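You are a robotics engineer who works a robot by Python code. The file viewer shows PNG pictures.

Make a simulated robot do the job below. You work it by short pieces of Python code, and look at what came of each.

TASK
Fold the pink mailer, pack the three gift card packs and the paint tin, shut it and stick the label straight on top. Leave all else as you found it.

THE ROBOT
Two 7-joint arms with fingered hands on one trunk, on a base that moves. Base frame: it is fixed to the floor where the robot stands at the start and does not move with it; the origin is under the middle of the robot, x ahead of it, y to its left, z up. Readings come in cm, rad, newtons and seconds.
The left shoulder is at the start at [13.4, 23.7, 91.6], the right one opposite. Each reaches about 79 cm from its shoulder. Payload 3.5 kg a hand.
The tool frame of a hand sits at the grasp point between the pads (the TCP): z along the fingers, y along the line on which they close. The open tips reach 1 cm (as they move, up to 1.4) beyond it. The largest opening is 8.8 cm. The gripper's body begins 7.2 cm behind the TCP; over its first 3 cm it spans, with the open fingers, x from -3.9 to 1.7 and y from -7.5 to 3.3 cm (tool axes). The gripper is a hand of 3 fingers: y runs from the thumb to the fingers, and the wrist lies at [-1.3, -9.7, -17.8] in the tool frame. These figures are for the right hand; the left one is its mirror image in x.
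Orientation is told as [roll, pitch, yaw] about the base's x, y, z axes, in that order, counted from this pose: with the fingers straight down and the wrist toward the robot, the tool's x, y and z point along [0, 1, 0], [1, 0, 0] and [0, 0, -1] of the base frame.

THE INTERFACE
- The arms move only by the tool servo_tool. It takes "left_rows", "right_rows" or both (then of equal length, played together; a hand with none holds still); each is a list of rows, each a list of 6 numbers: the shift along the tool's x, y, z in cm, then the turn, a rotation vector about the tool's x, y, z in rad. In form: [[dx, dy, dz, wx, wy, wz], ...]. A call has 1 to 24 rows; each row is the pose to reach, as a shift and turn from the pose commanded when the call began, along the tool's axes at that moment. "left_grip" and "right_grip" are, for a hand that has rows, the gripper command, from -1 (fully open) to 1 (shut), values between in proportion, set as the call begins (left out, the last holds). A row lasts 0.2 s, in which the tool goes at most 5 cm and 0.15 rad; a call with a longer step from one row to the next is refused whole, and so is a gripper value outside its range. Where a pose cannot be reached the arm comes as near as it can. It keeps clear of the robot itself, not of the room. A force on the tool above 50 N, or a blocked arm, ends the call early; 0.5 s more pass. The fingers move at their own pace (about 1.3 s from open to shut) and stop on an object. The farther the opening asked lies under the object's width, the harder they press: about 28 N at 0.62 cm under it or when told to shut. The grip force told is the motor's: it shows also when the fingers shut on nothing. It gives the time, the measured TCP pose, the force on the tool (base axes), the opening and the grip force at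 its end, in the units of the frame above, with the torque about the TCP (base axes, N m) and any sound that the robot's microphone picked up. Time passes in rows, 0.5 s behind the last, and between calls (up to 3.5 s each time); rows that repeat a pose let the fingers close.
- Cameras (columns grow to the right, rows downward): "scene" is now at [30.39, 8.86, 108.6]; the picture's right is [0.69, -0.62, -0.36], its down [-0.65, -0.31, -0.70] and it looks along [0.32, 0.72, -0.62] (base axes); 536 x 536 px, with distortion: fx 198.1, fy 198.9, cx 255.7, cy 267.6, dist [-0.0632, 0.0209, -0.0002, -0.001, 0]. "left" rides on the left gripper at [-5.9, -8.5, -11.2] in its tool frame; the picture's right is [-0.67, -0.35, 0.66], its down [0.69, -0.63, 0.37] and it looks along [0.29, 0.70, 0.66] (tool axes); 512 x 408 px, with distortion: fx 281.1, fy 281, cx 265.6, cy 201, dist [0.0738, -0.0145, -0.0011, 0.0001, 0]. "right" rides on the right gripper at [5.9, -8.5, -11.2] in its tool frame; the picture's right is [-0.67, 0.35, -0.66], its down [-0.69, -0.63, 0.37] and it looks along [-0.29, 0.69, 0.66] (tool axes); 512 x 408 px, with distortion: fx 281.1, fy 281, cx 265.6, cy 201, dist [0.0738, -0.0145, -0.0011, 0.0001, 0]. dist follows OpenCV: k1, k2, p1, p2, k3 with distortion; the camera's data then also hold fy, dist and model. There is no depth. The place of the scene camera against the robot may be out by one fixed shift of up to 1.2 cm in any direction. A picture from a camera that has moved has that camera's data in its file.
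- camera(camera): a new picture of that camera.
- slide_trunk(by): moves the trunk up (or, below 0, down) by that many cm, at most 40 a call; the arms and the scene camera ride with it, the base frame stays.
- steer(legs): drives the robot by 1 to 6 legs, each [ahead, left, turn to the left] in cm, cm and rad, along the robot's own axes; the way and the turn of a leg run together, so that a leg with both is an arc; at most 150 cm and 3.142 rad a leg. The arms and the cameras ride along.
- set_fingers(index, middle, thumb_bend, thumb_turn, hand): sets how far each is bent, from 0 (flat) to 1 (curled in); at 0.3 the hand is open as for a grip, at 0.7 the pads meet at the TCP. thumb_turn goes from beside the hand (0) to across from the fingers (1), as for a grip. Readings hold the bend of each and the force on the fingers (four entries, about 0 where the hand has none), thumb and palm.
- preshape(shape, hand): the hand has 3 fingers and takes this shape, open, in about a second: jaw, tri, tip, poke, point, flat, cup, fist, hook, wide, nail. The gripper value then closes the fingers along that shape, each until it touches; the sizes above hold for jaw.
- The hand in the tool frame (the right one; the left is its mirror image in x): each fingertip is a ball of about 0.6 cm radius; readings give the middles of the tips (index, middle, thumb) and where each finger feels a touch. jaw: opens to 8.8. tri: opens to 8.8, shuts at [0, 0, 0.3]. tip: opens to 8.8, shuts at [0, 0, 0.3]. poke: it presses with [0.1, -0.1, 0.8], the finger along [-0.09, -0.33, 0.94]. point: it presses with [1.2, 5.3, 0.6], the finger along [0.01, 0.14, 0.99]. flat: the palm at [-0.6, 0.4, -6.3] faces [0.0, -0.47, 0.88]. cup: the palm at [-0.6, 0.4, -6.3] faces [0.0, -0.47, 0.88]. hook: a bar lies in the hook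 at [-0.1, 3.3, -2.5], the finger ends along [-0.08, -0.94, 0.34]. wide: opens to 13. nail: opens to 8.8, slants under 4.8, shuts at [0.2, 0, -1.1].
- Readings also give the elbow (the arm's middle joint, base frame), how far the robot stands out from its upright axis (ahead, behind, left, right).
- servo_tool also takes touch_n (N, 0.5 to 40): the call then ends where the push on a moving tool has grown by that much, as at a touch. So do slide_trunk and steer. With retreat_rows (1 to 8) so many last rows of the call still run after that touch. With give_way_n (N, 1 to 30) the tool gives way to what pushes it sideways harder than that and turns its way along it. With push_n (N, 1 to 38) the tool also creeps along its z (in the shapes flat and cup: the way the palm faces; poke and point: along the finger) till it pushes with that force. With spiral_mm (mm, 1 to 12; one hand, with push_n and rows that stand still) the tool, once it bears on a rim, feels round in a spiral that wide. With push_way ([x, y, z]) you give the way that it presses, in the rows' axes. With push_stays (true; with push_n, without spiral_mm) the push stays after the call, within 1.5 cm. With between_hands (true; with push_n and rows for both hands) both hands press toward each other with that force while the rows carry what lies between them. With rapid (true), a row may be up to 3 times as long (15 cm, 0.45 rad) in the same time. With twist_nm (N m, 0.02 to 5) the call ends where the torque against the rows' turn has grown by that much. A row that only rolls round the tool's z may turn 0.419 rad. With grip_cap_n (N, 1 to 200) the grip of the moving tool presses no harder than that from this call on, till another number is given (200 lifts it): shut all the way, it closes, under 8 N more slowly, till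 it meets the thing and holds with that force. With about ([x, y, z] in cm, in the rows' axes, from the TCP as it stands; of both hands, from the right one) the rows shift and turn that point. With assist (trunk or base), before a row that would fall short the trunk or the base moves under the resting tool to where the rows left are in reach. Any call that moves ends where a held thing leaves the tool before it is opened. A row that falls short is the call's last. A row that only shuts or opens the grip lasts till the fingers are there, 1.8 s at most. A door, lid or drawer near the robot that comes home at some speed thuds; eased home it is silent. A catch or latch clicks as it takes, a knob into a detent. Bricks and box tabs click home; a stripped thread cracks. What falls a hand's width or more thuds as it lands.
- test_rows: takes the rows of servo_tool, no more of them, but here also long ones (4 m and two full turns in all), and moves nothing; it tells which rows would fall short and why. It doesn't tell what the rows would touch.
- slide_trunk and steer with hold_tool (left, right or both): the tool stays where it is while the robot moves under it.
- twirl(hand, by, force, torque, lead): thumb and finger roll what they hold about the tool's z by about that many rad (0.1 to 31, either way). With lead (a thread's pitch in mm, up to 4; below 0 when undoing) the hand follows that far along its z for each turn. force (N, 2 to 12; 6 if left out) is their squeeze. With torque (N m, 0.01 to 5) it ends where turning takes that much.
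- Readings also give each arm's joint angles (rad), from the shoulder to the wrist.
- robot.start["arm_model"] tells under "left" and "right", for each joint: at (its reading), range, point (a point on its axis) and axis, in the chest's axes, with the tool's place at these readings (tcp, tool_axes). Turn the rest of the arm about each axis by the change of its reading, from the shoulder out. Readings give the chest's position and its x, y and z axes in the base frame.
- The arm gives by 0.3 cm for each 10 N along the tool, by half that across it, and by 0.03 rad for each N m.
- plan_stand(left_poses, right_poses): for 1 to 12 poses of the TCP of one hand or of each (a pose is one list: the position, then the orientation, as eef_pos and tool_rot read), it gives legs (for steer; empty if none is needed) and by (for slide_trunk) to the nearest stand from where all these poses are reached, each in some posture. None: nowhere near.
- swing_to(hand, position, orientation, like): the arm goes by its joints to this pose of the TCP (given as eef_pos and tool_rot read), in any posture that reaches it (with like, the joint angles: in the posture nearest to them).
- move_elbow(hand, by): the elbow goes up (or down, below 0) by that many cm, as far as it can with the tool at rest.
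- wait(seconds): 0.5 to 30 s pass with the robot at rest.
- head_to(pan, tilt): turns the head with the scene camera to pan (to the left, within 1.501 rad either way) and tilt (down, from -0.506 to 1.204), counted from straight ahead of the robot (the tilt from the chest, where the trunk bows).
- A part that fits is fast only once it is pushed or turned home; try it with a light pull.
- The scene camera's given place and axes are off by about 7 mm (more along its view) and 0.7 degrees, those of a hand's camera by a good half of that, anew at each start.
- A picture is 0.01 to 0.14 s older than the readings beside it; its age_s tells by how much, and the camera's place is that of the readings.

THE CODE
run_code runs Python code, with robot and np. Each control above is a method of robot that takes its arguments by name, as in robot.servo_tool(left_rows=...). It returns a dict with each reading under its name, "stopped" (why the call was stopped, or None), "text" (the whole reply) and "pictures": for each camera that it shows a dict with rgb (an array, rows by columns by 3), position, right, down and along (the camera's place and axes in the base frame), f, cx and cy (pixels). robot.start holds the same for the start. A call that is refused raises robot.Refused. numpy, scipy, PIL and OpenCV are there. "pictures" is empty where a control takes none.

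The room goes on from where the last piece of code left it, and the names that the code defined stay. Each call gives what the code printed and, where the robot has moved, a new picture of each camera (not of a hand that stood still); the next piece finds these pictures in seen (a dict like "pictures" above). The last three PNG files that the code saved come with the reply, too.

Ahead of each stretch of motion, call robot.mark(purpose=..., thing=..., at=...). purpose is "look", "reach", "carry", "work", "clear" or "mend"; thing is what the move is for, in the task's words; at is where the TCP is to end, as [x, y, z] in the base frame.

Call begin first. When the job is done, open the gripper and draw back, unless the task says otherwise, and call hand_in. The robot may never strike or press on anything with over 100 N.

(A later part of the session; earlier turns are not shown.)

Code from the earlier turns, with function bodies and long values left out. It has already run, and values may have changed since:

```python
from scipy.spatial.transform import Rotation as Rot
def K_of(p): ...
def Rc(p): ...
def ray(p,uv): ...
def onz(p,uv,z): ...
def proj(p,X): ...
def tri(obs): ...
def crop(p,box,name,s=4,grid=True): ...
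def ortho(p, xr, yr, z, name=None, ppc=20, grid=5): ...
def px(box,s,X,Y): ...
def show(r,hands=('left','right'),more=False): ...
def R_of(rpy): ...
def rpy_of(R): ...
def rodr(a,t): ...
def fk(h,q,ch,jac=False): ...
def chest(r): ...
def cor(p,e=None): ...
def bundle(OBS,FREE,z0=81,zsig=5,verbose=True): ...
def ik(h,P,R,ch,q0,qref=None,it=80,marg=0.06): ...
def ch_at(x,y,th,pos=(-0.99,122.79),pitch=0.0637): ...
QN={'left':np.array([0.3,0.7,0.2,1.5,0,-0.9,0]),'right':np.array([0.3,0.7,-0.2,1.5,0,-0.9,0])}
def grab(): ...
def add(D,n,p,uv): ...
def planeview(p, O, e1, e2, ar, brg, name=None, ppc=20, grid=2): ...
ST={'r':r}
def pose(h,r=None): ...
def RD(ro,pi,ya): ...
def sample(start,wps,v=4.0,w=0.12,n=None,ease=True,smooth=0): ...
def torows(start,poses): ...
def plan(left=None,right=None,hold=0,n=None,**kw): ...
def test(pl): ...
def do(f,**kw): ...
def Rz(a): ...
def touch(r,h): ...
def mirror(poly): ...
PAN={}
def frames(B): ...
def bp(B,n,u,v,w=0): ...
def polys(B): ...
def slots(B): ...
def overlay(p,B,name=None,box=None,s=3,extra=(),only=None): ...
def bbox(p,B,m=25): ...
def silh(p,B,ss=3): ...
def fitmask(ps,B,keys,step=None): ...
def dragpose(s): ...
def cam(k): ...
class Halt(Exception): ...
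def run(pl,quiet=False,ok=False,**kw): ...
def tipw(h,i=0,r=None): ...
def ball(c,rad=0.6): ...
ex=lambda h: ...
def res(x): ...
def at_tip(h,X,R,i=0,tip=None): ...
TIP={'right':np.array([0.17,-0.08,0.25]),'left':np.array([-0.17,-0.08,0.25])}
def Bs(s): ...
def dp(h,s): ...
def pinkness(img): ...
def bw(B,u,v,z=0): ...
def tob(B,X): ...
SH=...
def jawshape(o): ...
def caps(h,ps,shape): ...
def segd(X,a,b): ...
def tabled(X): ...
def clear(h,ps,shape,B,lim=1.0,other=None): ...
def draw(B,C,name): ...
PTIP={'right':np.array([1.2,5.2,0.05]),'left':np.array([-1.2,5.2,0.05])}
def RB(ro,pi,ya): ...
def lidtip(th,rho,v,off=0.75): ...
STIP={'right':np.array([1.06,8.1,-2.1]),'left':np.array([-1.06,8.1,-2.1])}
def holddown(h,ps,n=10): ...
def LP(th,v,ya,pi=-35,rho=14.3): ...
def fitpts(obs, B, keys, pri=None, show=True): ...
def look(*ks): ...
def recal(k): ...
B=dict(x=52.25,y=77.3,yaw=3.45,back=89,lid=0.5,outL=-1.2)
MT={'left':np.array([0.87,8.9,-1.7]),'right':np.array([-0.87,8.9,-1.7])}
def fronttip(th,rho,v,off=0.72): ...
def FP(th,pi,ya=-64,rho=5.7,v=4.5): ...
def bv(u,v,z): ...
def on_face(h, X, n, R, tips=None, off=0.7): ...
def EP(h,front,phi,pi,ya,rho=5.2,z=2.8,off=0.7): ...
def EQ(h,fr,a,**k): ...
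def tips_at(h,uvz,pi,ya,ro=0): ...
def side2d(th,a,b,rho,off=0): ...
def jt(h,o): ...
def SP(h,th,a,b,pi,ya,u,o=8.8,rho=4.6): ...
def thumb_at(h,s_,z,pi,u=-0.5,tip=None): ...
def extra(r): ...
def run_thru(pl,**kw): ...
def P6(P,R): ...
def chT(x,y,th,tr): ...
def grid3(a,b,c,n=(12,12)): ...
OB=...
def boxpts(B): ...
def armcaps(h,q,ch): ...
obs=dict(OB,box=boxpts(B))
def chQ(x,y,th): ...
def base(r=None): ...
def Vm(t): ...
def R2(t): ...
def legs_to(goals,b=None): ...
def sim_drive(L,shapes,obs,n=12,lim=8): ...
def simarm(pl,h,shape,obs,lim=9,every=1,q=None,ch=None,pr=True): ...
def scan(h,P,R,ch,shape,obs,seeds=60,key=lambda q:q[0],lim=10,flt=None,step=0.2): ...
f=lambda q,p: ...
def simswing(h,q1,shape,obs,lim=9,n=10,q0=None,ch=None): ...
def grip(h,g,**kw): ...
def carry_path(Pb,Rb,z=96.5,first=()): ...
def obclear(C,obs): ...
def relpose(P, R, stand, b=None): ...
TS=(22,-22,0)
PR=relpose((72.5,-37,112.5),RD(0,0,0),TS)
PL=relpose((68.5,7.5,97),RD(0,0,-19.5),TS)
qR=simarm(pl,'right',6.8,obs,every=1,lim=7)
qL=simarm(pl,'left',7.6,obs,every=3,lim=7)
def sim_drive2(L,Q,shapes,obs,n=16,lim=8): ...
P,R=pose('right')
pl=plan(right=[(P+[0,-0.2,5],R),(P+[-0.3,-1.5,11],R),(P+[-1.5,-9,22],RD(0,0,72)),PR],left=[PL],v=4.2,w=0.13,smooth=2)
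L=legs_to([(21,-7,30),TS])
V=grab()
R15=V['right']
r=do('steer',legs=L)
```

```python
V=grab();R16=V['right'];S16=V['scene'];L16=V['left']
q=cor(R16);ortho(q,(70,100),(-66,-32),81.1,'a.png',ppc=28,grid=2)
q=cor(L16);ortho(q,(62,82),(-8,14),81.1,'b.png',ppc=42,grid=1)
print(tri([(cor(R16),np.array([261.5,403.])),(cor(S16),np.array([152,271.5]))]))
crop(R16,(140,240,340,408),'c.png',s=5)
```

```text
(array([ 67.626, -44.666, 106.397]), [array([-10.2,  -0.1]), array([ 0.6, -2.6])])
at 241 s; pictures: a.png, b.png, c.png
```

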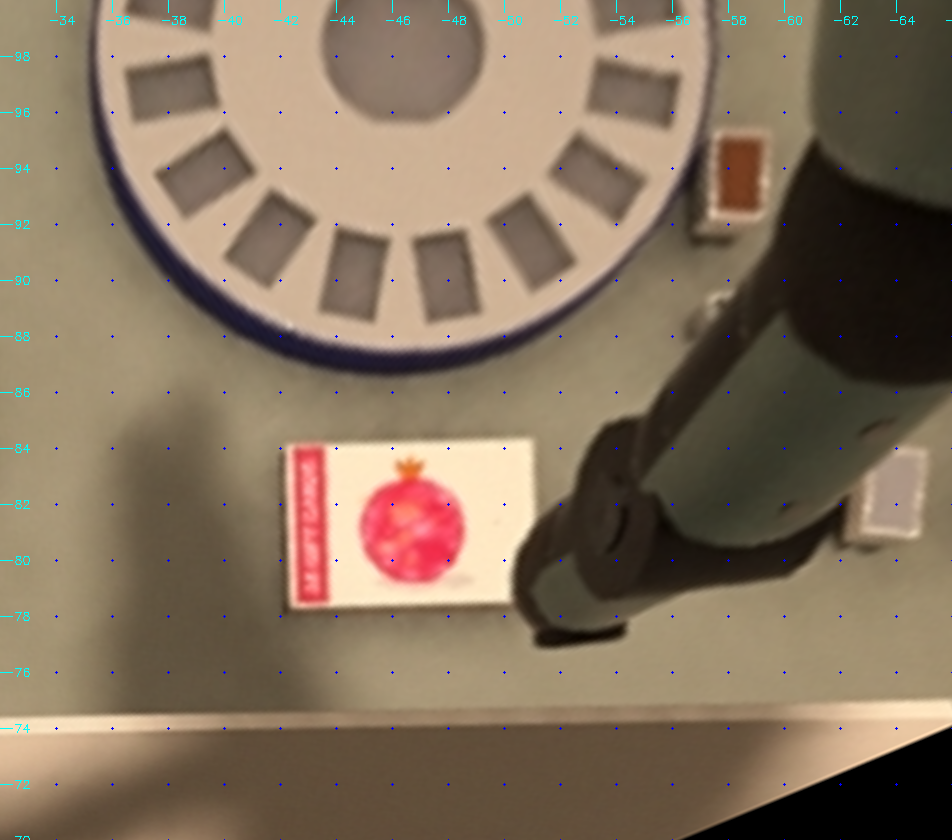

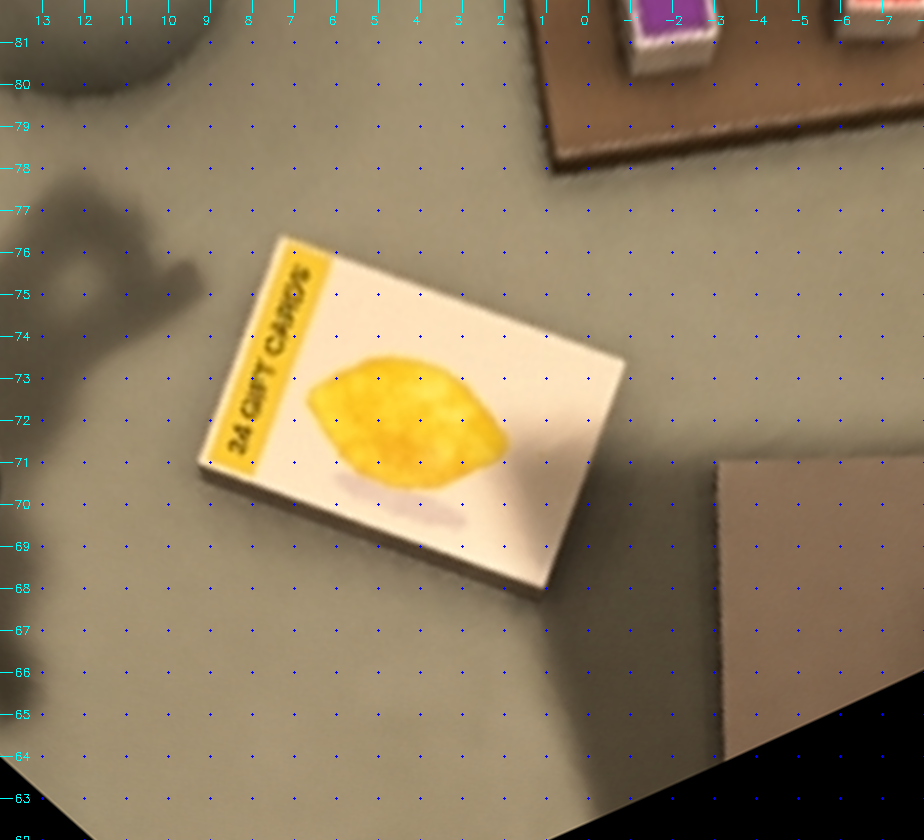

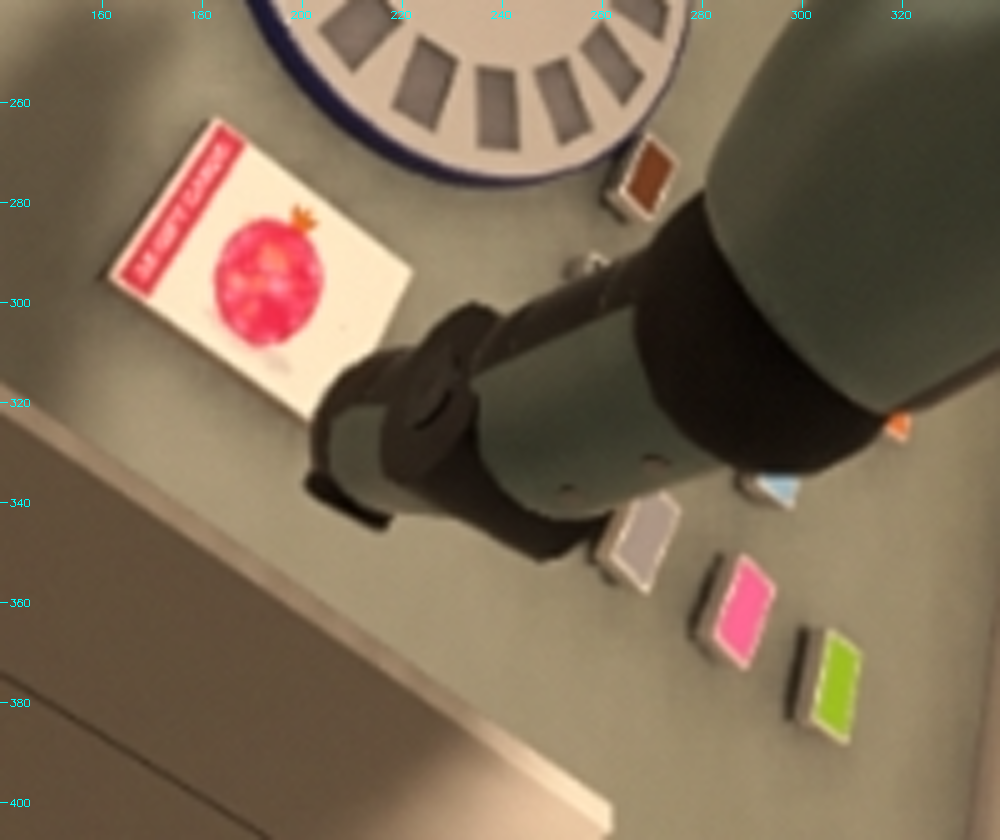

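```python
print(np.round(onz(cor(R16),np.array([(261.5,403),(140,318),(0,230)],float),106.5),1))
OB['board']=np.vstack([grid3((52,-3.3,80),(52.8,-45.5,80),(67.1,-3.3,106.6),(44,32)),grid3((71,-11,80),(71,-38,80),(65,-11,102),(14,14)),grid3((52,-3.1,80.3),(52,-45,80.3),(71,-3.1,80.3),(20,12))])
OB['wheel']=np.vstack([np.c_[97.7+rr*np.cos(np.linspace(0,6.28,80)),-46+rr*np.sin(np.linspace(0,6.28,80)),np.full(80,z)] for rr,z in((10.7,82.2),(10.7,81),(8,82.2))])
OB['pans2']=grid3((80,-56.3,81.5),(96,-56.3,81.5),(80,-75,81.5),(10,12))
OB['rwall']=grid3((20,-90,90),(110,-85,90),(20,-90,145),(20,12))
OB['pans']=np.vstack([grid3((80.5,-1,82),(96,1,82),(82,-9,82),(10,6)),grid3((78,0.8,80.6),(96,3,80.6),(82,-28,80.6),(14,20))])
obs=dict(OB,box=boxpts(B))
def armcaps(h,q,ch):
    P,R,p=fk(h,q,ch);return [(p[1],p[3],5.5,'upper'),(p[3],p[5],4.5,'fore'),(p[5],p[5],5.5,'wristball'),(p[3],p[3],7,'elbow')],(P,R),p
RgR=Rz(1.3)@Rot.from_euler('x',10,degrees=True).as_matrix()@RD(0,0,0);print(np.round(RgR@[-1.3,-9.7,-17.8],1))
PgR=np.array([81.3,-47.3,81.15]);RgL=RD(0,0,-20);PgL=np.array([72.25,4.3,81.05])
HR=PgR+[0,-2.0,5.5];HL=PgL+[-0.3,0.5,4.5]
pl=plan(right=[(np.array([79,-53,111.5]),RgR),(np.array([81,-56,100]),RgR),(np.array([81.3,-53.5,92]),RgR),(HR,RgR)],left=[(HL,RgL)],v=4,smooth=2)
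qR=simarm(pl,'right',7.3,obs,lim=7);qL=simarm(pl,'left',7.4,obs,every=4,lim=7);t=test(pl)
simarm({'right':[(PgR+[0,-0.3,2],RgR),(PgR,RgR)]},'right',7.3,obs,q=qR,lim=7);simarm({'left':[(PgL,RgL)]},'left',7.4,obs,q=qL,lim=7)
```

```text
[[ 67.9 -45.4 106.5]
 [ 67.8 -35.5 106.5]
 [ 67.6 -27.8 106.5]]
[-9.6 -4.6 17.3]
0 [ 73.1 -39.4 112.3] err 0.0 q [ 1.59  1.18 -1.24  1.96  1.65 -1.55  1.67] elb [ 49. -66. 129.] {'board': (5.0, 'thumb2')}
1 [ 74.4 -42.3 112.2] err 0.0 q [ 1.53  1.24 -1.21  1.92  1.64 -1.45  1.53] elb [ 47. -67. 128.] {'board': (5.2, 'thumb2')}
2 [ 75.8 -45.6 112. ] err 0.0 q [ 1.46  1.3  -1.17  1.85  1.66 -1.35  1.37] elb [ 46. -69. 128.] {'board': (5.7, 'thumb2')}
3 [ 77.2 -48.9 111.6] err 0.0 q [ 1.41  1.34 -1.14  1.76  1.7  -1.26  1.2 ] elb [ 45. -70. 127.] {}
4 [ 78.5 -51.6 110.5] err 0.0 q [ 1.35  1.36 -1.12  1.67  1.74 -1.17  1.05] elb [ 44. -70. 126.] {}
5 [ 79.4 -53.5 108.2] err 0.0 q [ 1.29  1.35 -1.12  1.61  1.73 -1.1   0.95] elb [ 44. -70. 125.] {}
6 [ 80.1 -54.6 105. ] err 0.0 q [ 1.23  1.32 -1.12  1.56  1.69 -1.02  0.89] elb [ 44. -70. 124.] {}
7 [ 80.6 -55.1 101.5] err 0.0 q [ 1.17  1.28 -1.14  1.51  1.64 -0.94  0.85] elb [ 44. -70. 122.] {}
8 [ 81.  -54.9  97.9] err 0.0 q [ 1.12  1.23 -1.15  1.47  1.57 -0.87  0.83] elb [ 45. -70. 120.] {'board': (5.8, 'cam')}
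9 [ 81.2 -54.   94.5] err 0.0 q [ 1.08  1.17 -1.17  1.44  1.49 -0.81  0.85] elb [ 46. -69. 119.] {'board': (4.1, 'cam')}
10 [ 81.3 -52.5  91.3] err 0.0 q [ 1.05  1.11 -1.19  1.41  1.39 -0.77  0.9 ] elb [ 46. -68. 117.] {'board': (3.6, 'cam')}
11 [ 81.3 -50.8  88.7] err 0.0 q [ 1.03  1.05 -1.2   1.38  1.3  -0.74  0.95] elb [ 47. -67. 115.] {'board': (4.2, 'cam'), 'wheel': (6.0, 'mid2')}
12 [ 81.3 -49.3  86.6] err 0.0 q [ 1.01  0.99 -1.21  1.35  1.23 -0.72  0.99] elb [ 48. -66. 114.] {'board': (4.1, 'wristball'), 'wheel': (3.9, 'mid2')}
0 [68.6  7.4 96.4] err 0.0 q [ 1.7   1.47 -2.06  2.04  1.06 -0.51  1.14] elb [ 42.  27. 131.] {}
4 [69.8  6.5 92.7] err 0.0 q [ 1.56  1.38 -1.99  1.96  0.91 -0.5   1.27] elb [ 44.  26. 128.] {}
8 [70.9  5.6 88.9] err 0.0 q [ 1.44  1.28 -1.93  1.86  0.79 -0.49  1.35] elb [ 46.  25. 125.] {'board': (4.9, 'cam'), 'cup': (6.9, 'mid2')}
12 [72.   4.8 85.6] err 0.0 q [ 1.34  1.19 -1.88  1.76  0.72 -0.48  1.39] elb [ 48.  24. 122.] {'board': (3.4, 'cam'), 'cup': (6.3, 'mid1'), 'pans': (5.0, 'idx2')}
13 rows: every row is in reach
left fingertips at the last pose, as now bent (base frame): [[76.3, 2.7, 85.3], [76.9, 4.0, 85.2], [67.2, 6.6, 85.4]]
right fingertips at the last pose, as now bent (base frame): [[85.2, -48.6, 86.4], [85.2, -49.9, 86.2], [77.2, -49.3, 86.4]]
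0 [ 81.3 -47.6  83.2] err 0.0 q [ 0.98  0.9  -1.22  1.28  1.14 -0.68  1.02] elb [ 48. -64. 112.] {'board': (3.7, 'wristball'), 'wheel': (1.1, 'mid2')}
1 [ 81.3 -47.3  81.2] err 0.0 q [ 0.96  0.86 -1.23  1.22  1.11 -0.64  1.01] elb [ 48. -63. 110.] {'board': (4.2, 'wristball'), 'wheel': (0.7, 'idx2')}
0 [72.2  4.3 81. ] err 0.0 q [ 1.22  1.1  -1.82  1.64  0.61 -0.45  1.44] elb [ 48.  23. 119.] {'board': (3.2, 'cam'), 'cup': (6.7, 'mid1'), 'pans': (1.8, 'idx2')}
at 241 s; pictures: scene
```

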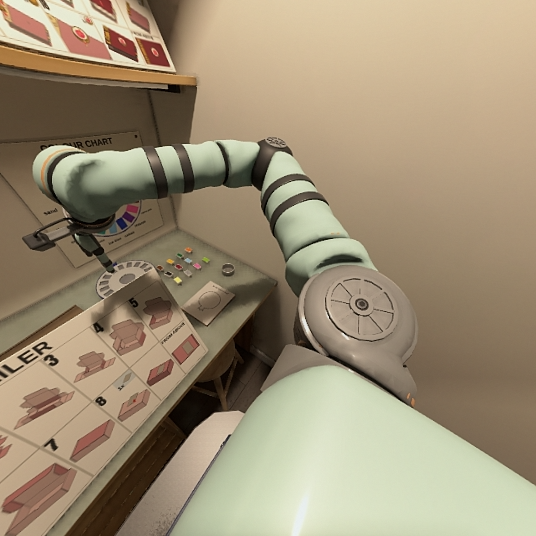

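```python
pl=plan(right=[(np.array([79,-53,111.5]),RgR),(np.array([81.3,-56.5,100]),RgR),(np.array([81.5,-54.5,91]),RgR),(HR,RgR)],left=[(HL,RgL)],v=4,smooth=2)
robot.mark(purpose='reach',thing='gift card pack',at=[float(v) for v in PgR])
r=run(pl,right_grip=-0.62,left_grip=-0.66)
```

```text
t 243.7 stopped None
left pos [71.88, 4.89, 85.44] rot [-0.003, 0.001, -0.349] F [0.0, -0.3, -0.8] open 7.17 gf 0.1 ff [0.0, 0.0, 0.1, 0.0, 0.1, 0.0]
   q [1.335, 1.21, -1.857, 1.798, 0.719, -0.506, 1.396] elbow [47.38, 24.61, 122.29] tips [[-0.5, 4.24, 0.38], [0.89, 4.13, 0.24], [0.01, -4.33, 0.15]] T [-0.02, 0.02, 0.01]
right pos [81.68, -49.48, 86.69] rot [0.176, 0.0, 0.024] F [0.6, 0.5, -0.6] open 7.04 gf 0.0 ff [0.1, 0.0, 0.0, 0.1, 0.0, 0.1]
   q [1.007, 1.005, -1.203, 1.363, 1.243, -0.721, 0.981] elbow [47.64, -65.68, 113.83] tips [[0.54, 4.14, 0.37], [-0.91, 4.13, 0.3], [-0.02, -4.25, 0.19]] T [-0.02, 0.01, 0.0]
  | left joints allow a turn about the tool's z of: [5.585, -1.571] | right joints allow a turn about the tool's z of: [1.745, -0.175]
   miss left [-0.07  0.09 -0.11] 0.2
   miss right [ 0.38 -0.18  0.04] 0.1
at 244 s; pictures: scene, right, left
```

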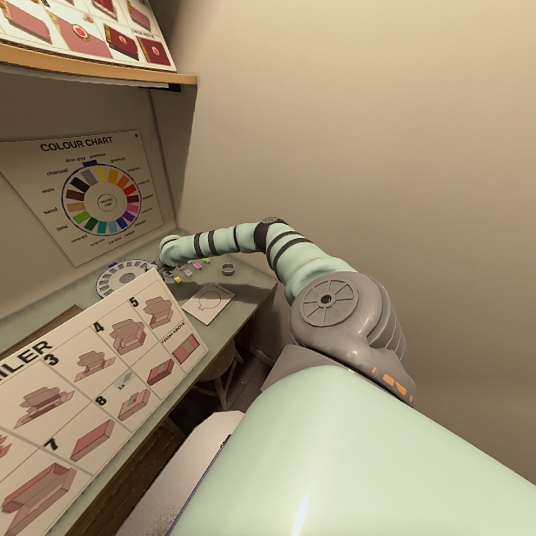

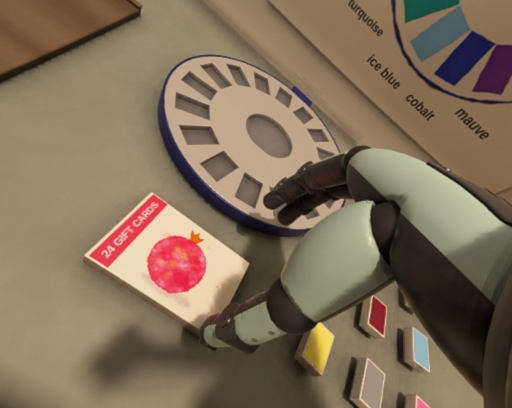

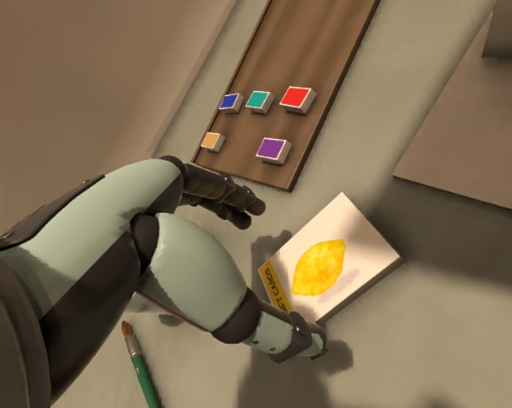

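```python
V=grab();R17=V['right'];L17=V['left']
ortho(cor(R17),(75,91),(-55,-39),81.1,'a.png',ppc=48,grid=1)
ortho(cor(L17),(65,80),(-4,12),81.1,'b.png',ppc=48,grid=1)
```

```text
at 244 s; pictures: a.png, b.png
```

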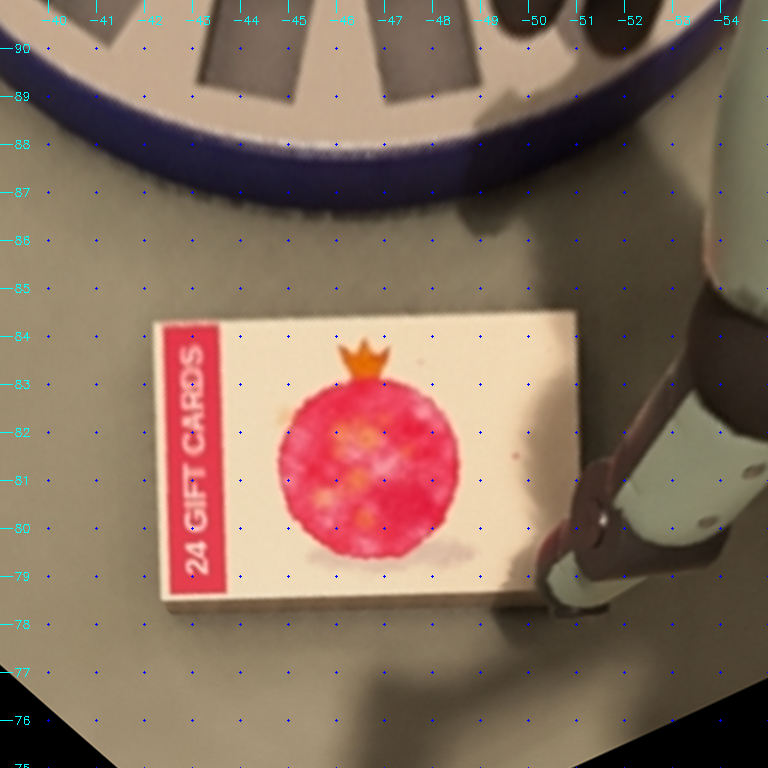

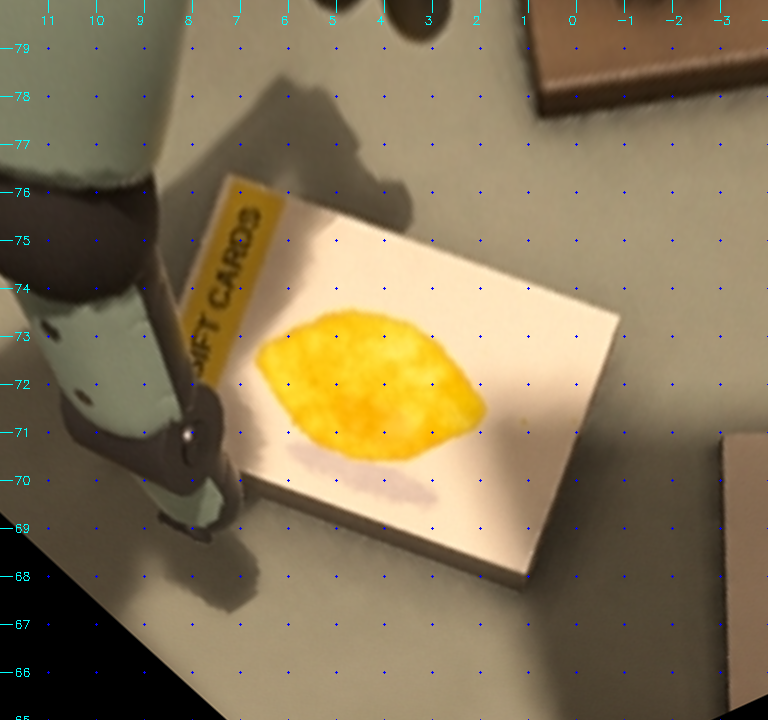

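```python
RgR=Rz(1.5)@Rot.from_euler('x',7.5,degrees=True).as_matrix()@RD(0,0,0)
PgR=np.array([81.5,-47.1,81.05]);PgL=np.array([72.22,4.2,81.02])
pl=plan(right=[(PgR+[0,-0.6,2.6],RgR),(PgR+[0,0,1.3],RgR),(PgR,RgR)],left=[(PgL+[0,0,2.2],RgL),(PgL,RgL)],v=1.3,smooth=1)
simarm(pl,'right',7.3,obs,lim=7,every=2)
r=run(pl)
```

```text
0 [ 81.6 -49.1  86. ] err 0.0 q [ 1.    0.98 -1.21  1.34  1.22 -0.72  1.  ] elb [ 48. -65. 113.] {'board': (4.1, 'wristball'), 'wheel': (3.2, 'mid2')}
2 [ 81.5 -47.9  84. ] err 0.0 q [ 0.99  0.92 -1.22  1.32  1.12 -0.74  1.06] elb [ 48. -64. 112.] {'board': (3.3, 'wristball'), 'wheel': (1.4, 'mid2')}
4 [ 81.5 -47.2  81.8] err 0.0 q [ 0.97  0.87 -1.22  1.27  1.07 -0.71  1.07] elb [ 49. -63. 111.] {'board': (3.5, 'wristball'), 'wheel': (0.6, 'idx2')}
5 [ 81.5 -47.1  81. ] err 0.0 q [ 0.96  0.86 -1.23  1.24  1.06 -0.69  1.06] elb [ 49. -63. 110.] {'board': (3.6, 'fore'), 'wheel': (0.5, 'idx2')}
t 245.4 stopped None
left pos [72.21, 4.23, 81.05] rot [0.005, 0.0, -0.348] F [0.3, 0.7, 0.9] open 7.17 gf 0.0 ff [0.0, 0.1, 0.0, 0.0, 0.0, 0.1]
   q [1.213, 1.107, -1.805, 1.677, 0.597, -0.492, 1.457] elbow [48.12, 23.58, 118.83] tips [[-0.5, 4.24, 0.38], [0.89, 4.13, 0.24], [0.01, -4.33, 0.15]] T [0.02, -0.03, 0.03]
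right pos [81.13, -46.74, 81.03] rot [0.128, -0.002, 0.028] F [0.4, 0.0, 2.5] open 7.01 gf 0.0 ff [0.0, 3.2, 0.0, 0.1, 0.0, 0.0]
   q [0.946, 0.86, -1.211, 1.269, 1.025, -0.703, 1.086] elbow [47.9, -62.95, 110.44] tips [[0.54, 4.14, 0.37], [-0.91, 4.13, 0.3], [-0.02, -4.25, 0.19]] T [-0.03, -0.12, 0.02]
  | left joints allow a turn about the tool's z of: [2.094, -1.571] | right joints allow a turn about the tool's z of: [1.571, -0.175]
   miss left [-0.01  0.03  0.03] 0.3
   miss right [-0.37  0.36 -0.02] 0.2
at 245 s; pictures: scene, right, left
```

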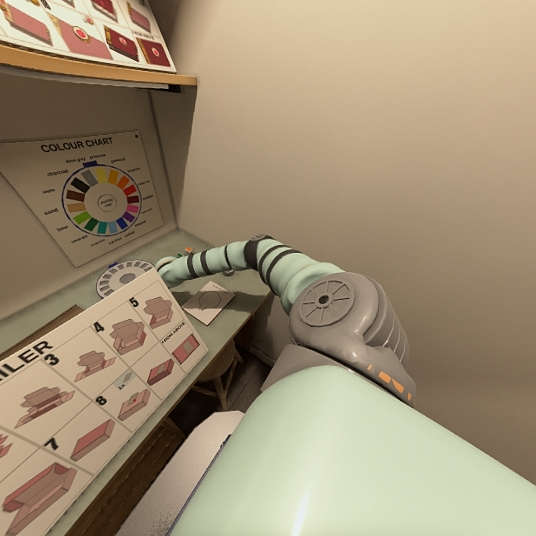

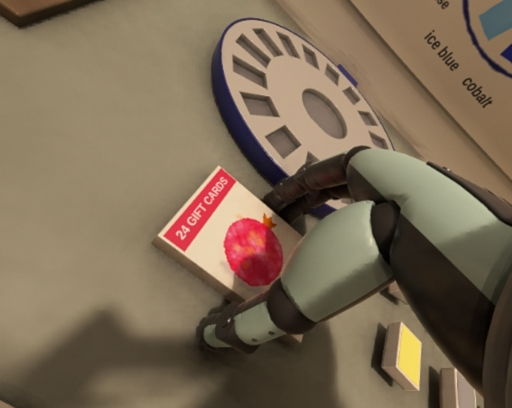

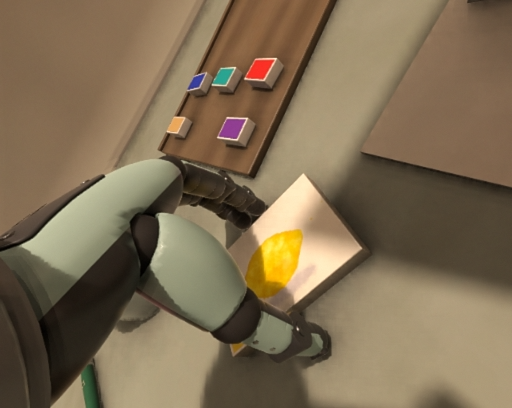

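```python
r=do('servo_tool',right_rows=[[-0.1,0.3,-0.04,0,0,0]],left_rows=[[0,0,0,0,0,0]]);
r=do('servo_tool',right_rows=[[0]*6],left_rows=[[0]*6],right_grip=1,left_grip=1,grip_cap_n=12);show(r,more=True)
P,R=pose('right');P2,R2_=pose('left')
TRr=(np.array([75,-50,112.5]),Rz(25)@R);TRl=(np.array([63,9,97.5]),RD(0,0,-85))
pl=plan(right=[(P+[0,-0.4,2.6],R),(P+[0.2,-7,9],R),(P+[-0.3,-9.5,20],R),(P+[-2,-7,29],Rz(10)@R),TRr],left=[(P2+[0,0.1,3],R2_),(P2+[-1,2,11],RD(0,0,-30)),TRl],v=3.6,w=0.11,smooth=2)
qR=simarm(pl,'right',5.3,obs,lim=6,every=2);qL=simarm(pl,'left',5.3,obs,every=2,lim=6);t=test(pl)
FS=(12,56,0);L=legs_to([FS]);print(L)
sim_drive2(L,{'right':qR,'left':qL},{'left':5.3,'right':5.3},obs,n=30,lim=10)
```

```text
t 247.3 stopped None
left pos [72.24, 4.22, 81.05] rot [0.006, 0.0, -0.348] F [0.1, 0.5, -0.2] open 5.52 gf 11.2 ff [4.1, 3.1, 0.0, 0.0, 7.3, 0.0]
   q [1.213, 1.107, -1.805, 1.677, 0.597, -0.492, 1.457] elbow [48.32, 23.66, 118.56] tips [[-0.46, 3.48, 0.42], [1.0, 3.48, 0.31], [-0.08, -3.28, 0.31]] T [-0.01, 0.0, 0.0]
right pos [81.47, -46.87, 81.14] rot [0.125, -0.009, 0.028] F [2.6, -0.2, 4.4] open 5.57 gf 0.1 ff [0.2, 5.4, 0.1, 0.1, 0.7, 0.0]
   q [0.951, 0.855, -1.213, 1.253, 1.031, -0.696, 1.072] elbow [48.19, -63.06, 110.45] tips [[0.53, 3.31, 0.36], [-0.85, 3.21, 0.33], [-0.02, -3.62, 0.18]] T [-0.04, -0.16, -0.01]
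  | left joints allow a turn about the tool's z of: [2.094, -1.571] | right joints allow a turn about the tool's z of: [1.571, -0.175]
0 [ 81.5 -47.8  83.2] err 0.0 q [ 0.98  0.9  -1.21  1.29  1.09 -0.72  1.05] elb [ 48. -64. 111.] {'board': (3.3, 'wristball'), 'wheel': (1.9, 'idx2')}
2 [ 81.6 -51.4  87.9] err 0.0 q [ 1.02  1.04 -1.2   1.36  1.25 -0.75  0.95] elb [ 47. -66. 115.] {'board': (4.8, 'cam'), 'wheel': (5.8, 'idx2')}
4 [ 81.5 -54.6  93.7] err 0.0 q [ 1.08  1.16 -1.18  1.42  1.44 -0.82  0.85] elb [ 46. -68. 118.] {'board': (4.2, 'cam')}
6 [ 81.1 -55.7 100.3] err 0.0 q [ 1.17  1.27 -1.15  1.49  1.58 -0.94  0.84] elb [ 45. -70. 122.] {}
8 [ 80.  -54.7 106.7] err 0.0 q [ 1.25  1.33 -1.1   1.53  1.78 -1.06  0.71] elb [ 44. -70. 124.] {}
10 [ 77.7 -52.3 110.9] err 0.0 q [ 1.3   1.37 -1.05  1.6   1.95 -1.15  0.58] elb [ 43. -70. 126.] {}
12 [ 75.  -50.  112.5] err 0.0 q [ 1.31  1.41 -1.02  1.68  2.06 -1.19  0.48] elb [ 43. -71. 126.] {}
0 [72.1  4.5 83.5] err 0.0 q [ 1.29  1.15 -1.85  1.72  0.67 -0.49  1.42] elb [ 48.  24. 121.] {'board': (3.0, 'cam'), 'pans': (3.9, 'idx2')}
2 [71.4  5.6 89.3] err 0.0 q [ 1.55  1.25 -2.06  1.82  0.86 -0.32  1.16] elb [ 47.  24. 127.] {}
4 [70.   6.6 92.8] err 0.0 q [ 1.91  1.21 -2.5   1.84  0.97  0.02  0.87] elb [ 47.  22. 133.] {}
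6 [68.1  7.3 94.1] err 1.9 q [ 1.96  1.26 -2.51  1.83  0.12  0.23  1.41] elb [ 46.  23. 134.] {}
8 [66.3  7.9 95.3] err 0.0 q [ 1.96  1.33 -2.51  1.82 -0.19  0.45  1.41] elb [ 44.  24. 134.] {}
10 [64.4  8.5 96.6] err 0.0 q [ 1.98  1.37 -2.51  1.8  -0.33  0.66  1.25] elb [ 44.  25. 134.] {}
12 [63.   9.  97.5] err 0.0 q [ 2.    1.39 -2.51  1.79 -0.43  0.81  1.13] elb [ 43.  25. 135.] {}
13 rows: every row is in reach
left fingertips at the last pose, as now bent (base frame): [[62.8, 5.5, 97.1], [64.3, 5.6, 97.2], [62.7, 12.2, 97.2]]
right fingertips at the last pose, as now bent (base frame): [[77.9, -48.2, 112.2], [78.5, -49.4, 112.0], [71.9, -51.7, 112.2]]
[[-10.19, 77.43, 0.003]]
end [12. 56.  0.] {'base xmax': np.float64(45.3), ('left', 'disp'): (8.9, 'mid2', np.float64(0.13)), ('right', 'board'): (5.0, 'thumb2', np.float64(0.43)), ('left', 'box'): (7.2, 'wristball', np.float64(0.33))}
at 247 s; pictures: scene, right, left
```

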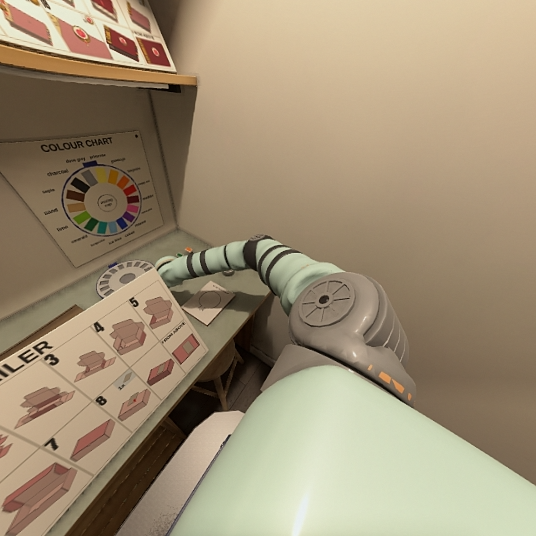

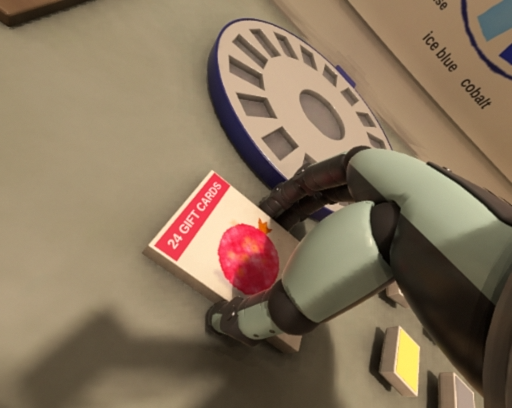

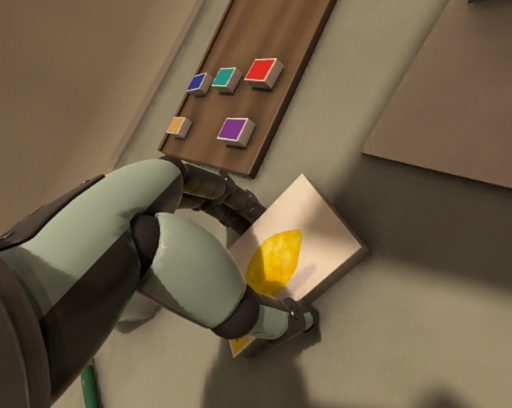

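```python
r=do('wait',seconds=0.5);show(r,more=True);print([l for l in r['text'].split('\n') if 'touch' in l or 'bend' in l or 'mean' in l])
```

```text
t 247.8 stopped None
left pos [72.25, 4.21, 81.04] rot [0.005, 0.0, -0.348] F [0.3, -0.6, -0.3] open 5.41 gf 12.0 ff [6.4, 4.5, 0.0, 0.0, 11.1, 0.1]
   q [1.213, 1.107, -1.803, 1.677, 0.595, -0.492, 1.457] elbow [48.32, 23.66, 118.56] tips [[-0.52, 3.42, 0.44], [1.0, 3.42, 0.34], [-0.1, -3.13, 0.31]] T [-0.02, 0.03, -0.02]
right pos [81.44, -46.87, 81.1] rot [0.125, -0.009, 0.028] F [1.0, 0.0, 4.1] open 5.29 gf 11.6 ff [6.9, 5.6, 0.0, 0.0, 8.8, 0.1]
   q [0.951, 0.855, -1.213, 1.253, 1.031, -0.696, 1.072] elbow [48.36, -62.92, 110.27] tips [[0.51, 3.25, 0.32], [-0.85, 3.21, 0.33], [0.02, -3.4, 0.15]] T [-0.01, -0.11, 0.03]
['left_mean force: [-0.26, 0.37, 0.09]', 'left_bend: [0.44, 0.44, 0.46, 0.99]', 'left_touch: [[-0.49, 3.1, 0.37], [0.95, 3.05, 0.3], [0.0, -2.76, 0.23]]', 'right_mean force: [1.36, -0.07, 4.2]', 'right_bend: [0.47, 0.46, 0.46, 0.99]', 'right_touch: [[0.51, 2.78, 0.34], [-1.12, 3.13, 0.69], [-0.01, -2.85, 0.26]]']
at 248 s; pictures: scene
```

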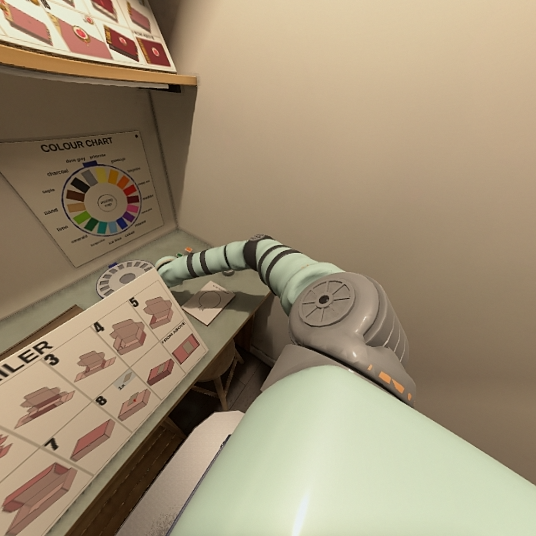

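```python
P,R=pose('right');P2,R2_=pose('left')
TRr=(np.array([74,-49,112.5]),Rz(15)@R);TRl=(np.array([64,11,96]),RD(0,0,-35))
pl=plan(right=[(P+[0,-0.4,2.6],R),(P+[0.2,-7,9],R),(P+[-0.3,-9.5,20],R),(P+[-2,-7,29],Rz(6)@R),TRr],left=[(P2+[0,0.1,3],R2_),(P2+[-1,2,11],RD(0,0,-24)),TRl],v=3.6,w=0.11,smooth=2)
qR=simarm(pl,'right',5.3,obs,pr=False);qL=simarm(pl,'left',5.3,obs,every=3,lim=6);t=test(pl);assert 'every row' in t['text']
robot.mark(purpose='carry',thing='gift card pack',at=[61.3,58.4,82.2])
r=run(pl)
L=legs_to([FS]);sim_drive(L,{'left':5.3,'right':5.3},obs,n=30,lim=10)
```

```text
0 [72.2  4.3 82.2] err 0.0 q [ 1.26  1.12 -1.83  1.69  0.64 -0.48  1.44] elb [ 48.  23. 119.] {'board': (2.9, 'cam'), 'pans': (3.1, 'idx2')}
3 [71.9  5.  87. ] err 0.0 q [ 1.41  1.22 -1.92  1.8   0.77 -0.46  1.34] elb [ 47.  24. 124.] {'board': (4.0, 'cam')}
6 [70.8  6.4 91.7] err 0.0 q [ 1.6   1.32 -2.06  1.89  0.93 -0.39  1.17] elb [ 46.  25. 128.] {}
9 [67.3  8.8 94.2] err 0.0 q [ 1.8   1.45 -2.29  1.99  1.06 -0.24  0.87] elb [ 42.  27. 132.] {}
12 [64. 11. 96.] err 0.0 q [ 2.    1.57 -2.51  2.06  1.56 -0.18  0.21] elb [ 39.  28. 134.] {}
13 rows: every row is in reach
left fingertips at the last pose, as now bent (base frame): [[66.5, 8.7, 95.6], [67.4, 9.9, 95.7], [61.4, 12.7, 95.7]]
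right fingertips at the last pose, as now bent (base frame): [[77.1, -47.7, 112.2], [77.6, -49.0, 112.1], [70.9, -50.1, 112.3]]
t 251.2 stopped None
left pos [64.1, 11.03, 96.03] rot [-0.002, -0.004, -0.607] F [1.0, 1.0, -0.4] open 5.4 gf 12.7 ff [6.5, 4.8, 0.1, 0.0, 11.4, 0.0]
   q [1.89, 1.628, -2.363, 2.079, 1.536, -0.248, 0.237] elbow [37.47, 28.76, 132.34] tips [[-0.52, 3.42, 0.44], [1.0, 3.42, 0.34], [0.1, -3.05, 0.35]] T [-0.01, -0.02, -0.02]
right pos [73.97, -49.33, 112.44] rot [0.134, -0.002, 0.291] F [0.7, -0.2, -0.3] open 5.29 gf 11.8 ff [7.3, 4.1, 0.0, 0.0, 11.7, 0.0]
   q [1.356, 1.464, -1.086, 1.822, 1.915, -1.154, 0.787] elbow [41.42, -71.46, 127.92] tips [[0.57, 3.1, 0.31], [-0.9, 3.2, 0.26], [-0.01, -3.42, 0.32]] T [-0.01, -0.02, -0.03]
  | left joints allow a turn about the tool's z of: [0.0, 0.0] | right joints allow a turn about the tool's z of: [2.094, -1.396]
   miss left [0.1  0.03 0.03] 0.3
   miss right [-0.03 -0.33 -0.06] 0.7
end [12. 56.  0.] {'base xmax': np.float64(45.3), ('left', 'disp'): (7.4, 'mid2', np.float64(0.2)), ('right', 'board'): (5.0, 'thumb2', np.float64(0.27)), ('left', 'box'): (5.5, 'mid1', np.float64(0.37))}
at 251 s; pictures: scene, right, left
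```

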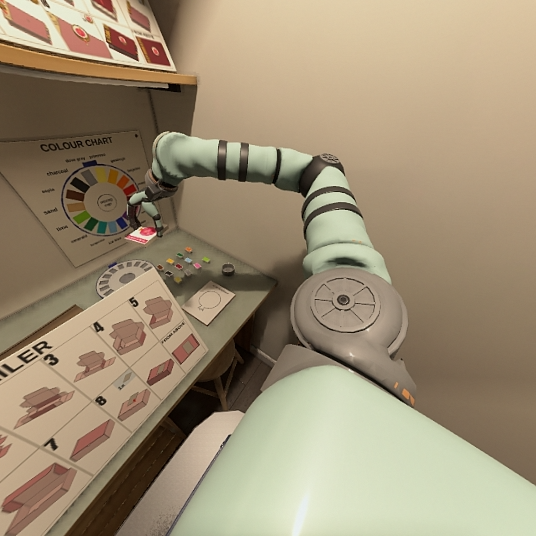

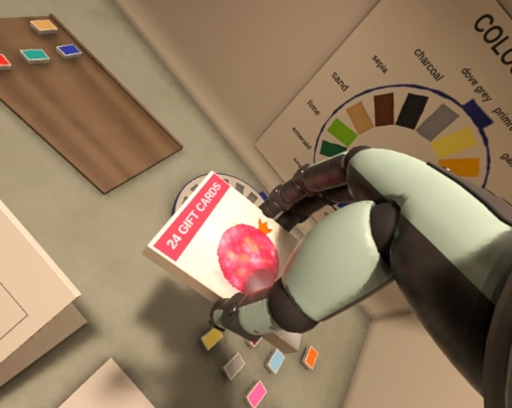

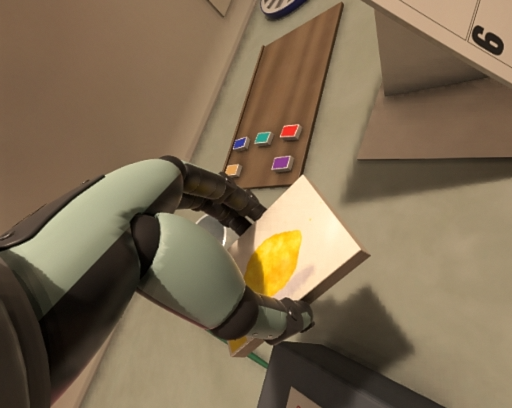

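```python
print(STIP,MT,PTIP,TIP);print({k:[c[3] for c in v] for k,v in SH.items()});print(SH['spat'])
print(PAN['dustL']);print(PAN['tuck']);print(PAN['lid']);print(PAN['front'])
ft={'right':np.array([0.5,8.9,-1.7]),'left':np.array([-0.5,8.9,-1.7])}
K=[('left','place',np.array([61.3,58.4,82.2]),RD(0,0,-90)),('left','place0',np.array([61.3,58.4,82.2]),RD(0,0,0)),('right','place',np.array([61.3,58.4,83.2]),RD(0,0,90))]
for nm,X,R in (('b0',(72,38.4,97.5),RD(0,-30,20)),('b2',(59,45,91.5),RD(0,-30,20)),('a0',(57,56,104),RD(0,-33,20)),('c1',(54,56,89),RD(0,-30,20))):
    K.append(('right',nm,np.array(X)-R@ft['right'],R))
R=RD(0,10,-90);K.append(('left','back',np.array([70,62,85])-R@ft['left'],R))
K+= [('right','label',np.array([55.3,21.8,87.7]),RD(0,-80,5)),('right','label2',np.array([56.5,56,91]),RD(0,-60,1))]
for tr in (29.2,22):
  ch=chT(12,56,0,tr);print('trunk',tr)
  for h,nm,P,R in K:
    q,ep,er,p=ik(h,P,R,ch,QN[h]+[0.3,0.3,-0.6*(1 if h=='right' else 1),0,0,0,0],it=120)
    print('  ',h,nm,'err',round(ep,1),round(er,2),'q',np.round(q,2),'elb',np.round(p[3]),'wr',np.round(p[5]),'d',round(np.linalg.norm(p[5]-p[1]),1))
```

```text
{'right': array([ 1.06,  8.1 , -2.1 ]), 'left': array([-1.06,  8.1 , -2.1 ])} {'left': array([ 0.87,  8.9 , -1.7 ]), 'right': array([-0.87,  8.9 , -1.7 ])} {'right': array([1.2 , 5.2 , 0.05]), 'left': array([-1.2 ,  5.2 ,  0.05])} {'right': array([ 0.17, -0.08,  0.25]), 'left': array([-0.17, -0.08,  0.25])}
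{'poke': ['idx1', 'idx2', 'mid', 'mid', 'thumb', 'thumb'], 'point': ['idx1', 'idx2', 'mid', 'mid', 'thumb', 'thumb'], 'spat': ['idx1', 'idx2', 'mid1', 'mid2', 'thumb', 'thumb']}
[((0.6, 2.6, -5.8), (0.85, 5.8, -3.9), 0.8, 'idx1'), ((0.85, 5.8, -3.9), (1.06, 8.1, -2.1), 0.6, 'idx2'), ((-1.1, 2.7, -5.7), (-0.95, 6.2, -3.9), 0.8, 'mid1'), ((-0.95, 6.2, -3.9), (-0.8, 8.9, -2.05), 0.6, 'mid2'), ((0, -3.2, -7.5), (0.5, -3, -3.6), 1.35, 'thumb'), ((0.5, -3, -3.6), (0.6, -0.3, -3.4), 0.8, 'thumb')]
('lid', (0, 10.7), (1, 0), [(15.05, 10.7), (15.6, 12.3), (17, 14), (19, 15.7), (21.4, 17.05), (26.9, 17.05), (29.2, 10.7)])
('lid', (29.8, 0), (0, -1), [(29.8, 10.25), (35.2, 10.2), (36.2, 9.7), (36.6, 8.7), (36.6, -8.7), (36.2, -9.7), (35.2, -10.2), (29.8, -10.25)])
('back', (14.9, 0), (0, -1), [(14.9, 10.7), (29.8, 10.7), (29.8, -10.7), (14.9, -10.7)])
('base', (-7.65, 0), (0, 1), [(-7.65, 11.5), (-14.95, 11.5), (-14.95, 1.1), (-14.2, 0.8), (-13.9, 0), (-14.2, -0.8), (-14.95, -1.1), (-14.95, -11.5), (-7.65, -11.5)])
trunk 29.2
   left place err 0.0 0.0 q [ 0.88  0.39 -0.82  1.17  1.73 -1.31 -0.61] elb [ 40.  85. 103.] wr [ 63.  68. 100.] d 52.2
   left place0 err 0.0 0.0 q [ 0.42 -0.14 -0.37  1.53  0.15 -1.56  0.97] elb [27. 74. 94.] wr [ 52.  60. 100.] d 46.3
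   right place err 0.0 0.0 q [ 1.    0.33 -0.96  1.1   1.76 -1.2  -0.56] elb [ 42.  29. 105.] wr [ 63.  49. 101.] d 53.0
   right b0 err 0.0 0.0 q [ 0.32  0.71 -0.4   1.88  0.55 -0.74  0.62] elb [25. 14. 99.] wr [ 50.  28. 102.] d 39.4
   right b2 err 0.0 0.0 q [-0.05  0.53 -0.52  2.13  0.06 -0.75  0.75] elb [14. 18. 94.] wr [37. 35. 96.] d 33.5
   right a0 err 0.0 0.0 q [ 0.18  0.27 -0.74  2.36  0.07 -1.4   0.94] elb [21. 26. 92.] wr [ 35.  46. 107.] d 27.7
   right c1 err 0.0 0.0 q [-0.1   0.27 -0.78  2.05 -0.36 -0.83  0.92] elb [12. 26. 92.] wr [32. 46. 94.] d 35.4
   left back err 0.0 0.0 q [ 1.15  0.41 -0.81  0.6   1.94 -1.52 -0.92] elb [ 44.  84. 110.] wr [ 72.  78. 104.] d 57.8
   right label err 0.0 0.0 q [-0.12  0.01  0.38  1.48 -0.8   1.03  0.4 ] elb [12. 30. 91.] wr [36. 19. 81.] d 47.2
   right label2 err 0.0 0.0 q [ 0.01 -0.03 -0.75  1.71 -1.47 -0.84  1.75] elb [15. 35. 91.] wr [36. 54. 92.] d 42.9
trunk 22
   left place err 0.0 0.0 q [ 0.97  0.52 -0.77  1.48  1.77 -1.45 -0.32] elb [43. 89. 97.] wr [ 63.  68. 100.] d 47.2
   left place0 err 0.0 0.0 q [ 0.49 -0.21 -0.33  1.78  0.25 -1.9   1.  ] elb [29. 72. 87.] wr [ 52.  60. 100.] d 41.3
   right place err 0.0 0.0 q [ 1.1   0.47 -0.91  1.42  1.76 -1.33 -0.27] elb [ 45.  26. 100.] wr [ 63.  49. 101.] d 48.3
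   right b0 err 0.0 0.0 q [ 0.4   0.82 -0.31  2.11  0.7  -1.    0.77] elb [28. 12. 94.] wr [ 50.  28. 102.] d 34.0
   right b2 err 0.0 0.0 q [ 0.03  0.59 -0.47  2.41  0.24 -1.06  0.83] elb [17. 16. 88.] wr [37. 35. 96.] d 26.4
   right a0 err 3.5 0.1 q [ 0.35  0.12 -0.68  2.45  0.27 -1.82  0.95] elb [26. 31. 84.] wr [ 36.  47. 106.] d 25.3
   right c1 err 0.0 0.0 q [-0.01  0.3  -0.82  2.33 -0.2  -1.16  0.91] elb [15. 25. 84.] wr [32. 46. 94.] d 28.6
   left back err 0.0 0.0 q [ 1.18  0.63 -0.81  1.06  2.01 -1.64 -0.58] elb [ 46.  90. 104.] wr [ 72.  78. 104.] d 53.5
   right label err 0.0 0.0 q [-0.19  0.06  0.32  1.85 -0.7   0.74  0.59] elb [10. 29. 84.] wr [36. 19. 81.] d 40.0
   right label2 err 0.0 0.0 q [ 0.09 -0.01 -0.81  1.99 -1.17 -0.94  1.4 ] elb [17. 34. 83.] wr [36. 54. 92.] d 36.8
at 251 s; pictures: none, as the robot has not moved
```

```python
FS=(12,53.5,0);L=legs_to([FS]);print(L)
robot.mark(purpose='carry',thing='gift card pack',at=[61.3,58.4,82.2])
r=do('steer',legs=L);show(r,more=True);print(base())
robot.mark(purpose='look',thing='pink mailer',at=[float(v) for v in pose('left')[0]])
r=do('head_to',pan=0.0,tilt=0.8)
```

```text
[[-10.18, 74.93, 0.003]]
t 255.3 stopped None
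left pos [54.52, 83.82, 96.21] rot [0.0, -0.004, -0.61] F [-0.4, 0.3, -0.9] open 5.41 gf 12.2 ff [6.8, 4.4, 0.0, 0.1, 11.3, 0.0]
   q [1.89, 1.63, -2.361, 2.08, 1.531, -0.25, 0.241] elbow [27.81, 102.07, 132.31] tips [[-0.52, 3.42, 0.44], [1.0, 3.42, 0.34], [0.04, -3.1, 0.29]] T [0.0, 0.01, 0.0]
right pos [64.33, 23.44, 112.43] rot [0.136, 0.002, 0.285] F [0.3, -0.6, 0.3] open 5.23 gf 11.9 ff [8.0, 3.5, 0.1, 0.0, 11.5, 0.0]
   q [1.356, 1.463, -1.086, 1.82, 1.913, -1.157, 0.789] elbow [31.7, 2.04, 127.69] tips [[0.57, 3.1, 0.31], [-0.9, 3.2, 0.26], [-0.01, -3.42, 0.32]] T [0.02, -0.02, -0.01]
[12.33  51.49  -0.013]
at 257 s; pictures: scene, right, left
```

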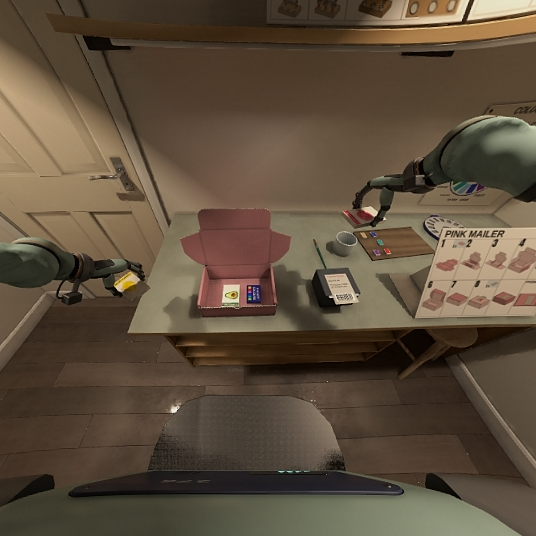

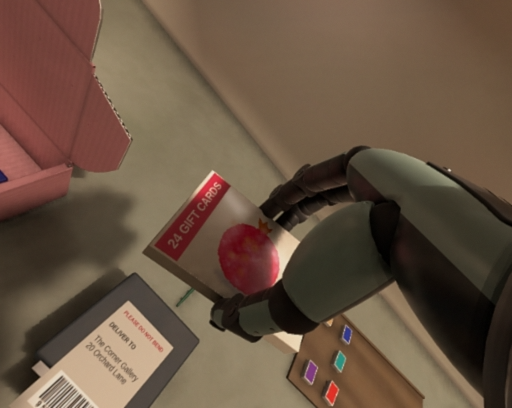

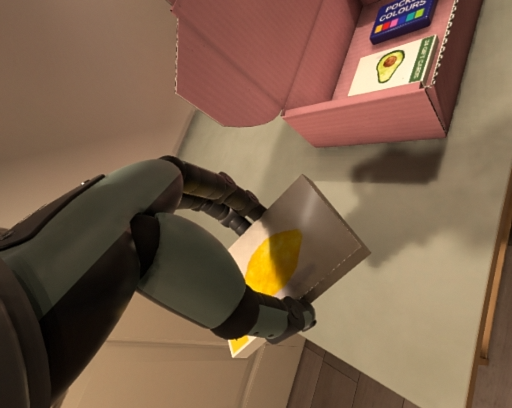

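```python
V=grab();S18=V['scene'];R18=V['right'];L18=V['left']
def bright(p,k=1.6):
    q=dict(p);q['rgb']=np.clip(p['rgb'].astype(float)*k,0,255).astype('u1');return q
ortho(cor(bright(R15)),(50,74),(42,70),81.3,'a.png',ppc=32,grid=2)
overlay(bright(R15),B,'b.png',(0,40,310,330),3.3,only=['base','front','back','lid','tuck','dustL','dustR','strL','strR'])
overlay(bright(S18,1.4),B,'c.png',(170,195,305,325),7.5,only=['base','front','back','lid','tuck','dustL','dustR','strL','strR'])
```

```text
at 257 s; pictures: a.png, b.png, c.png
```

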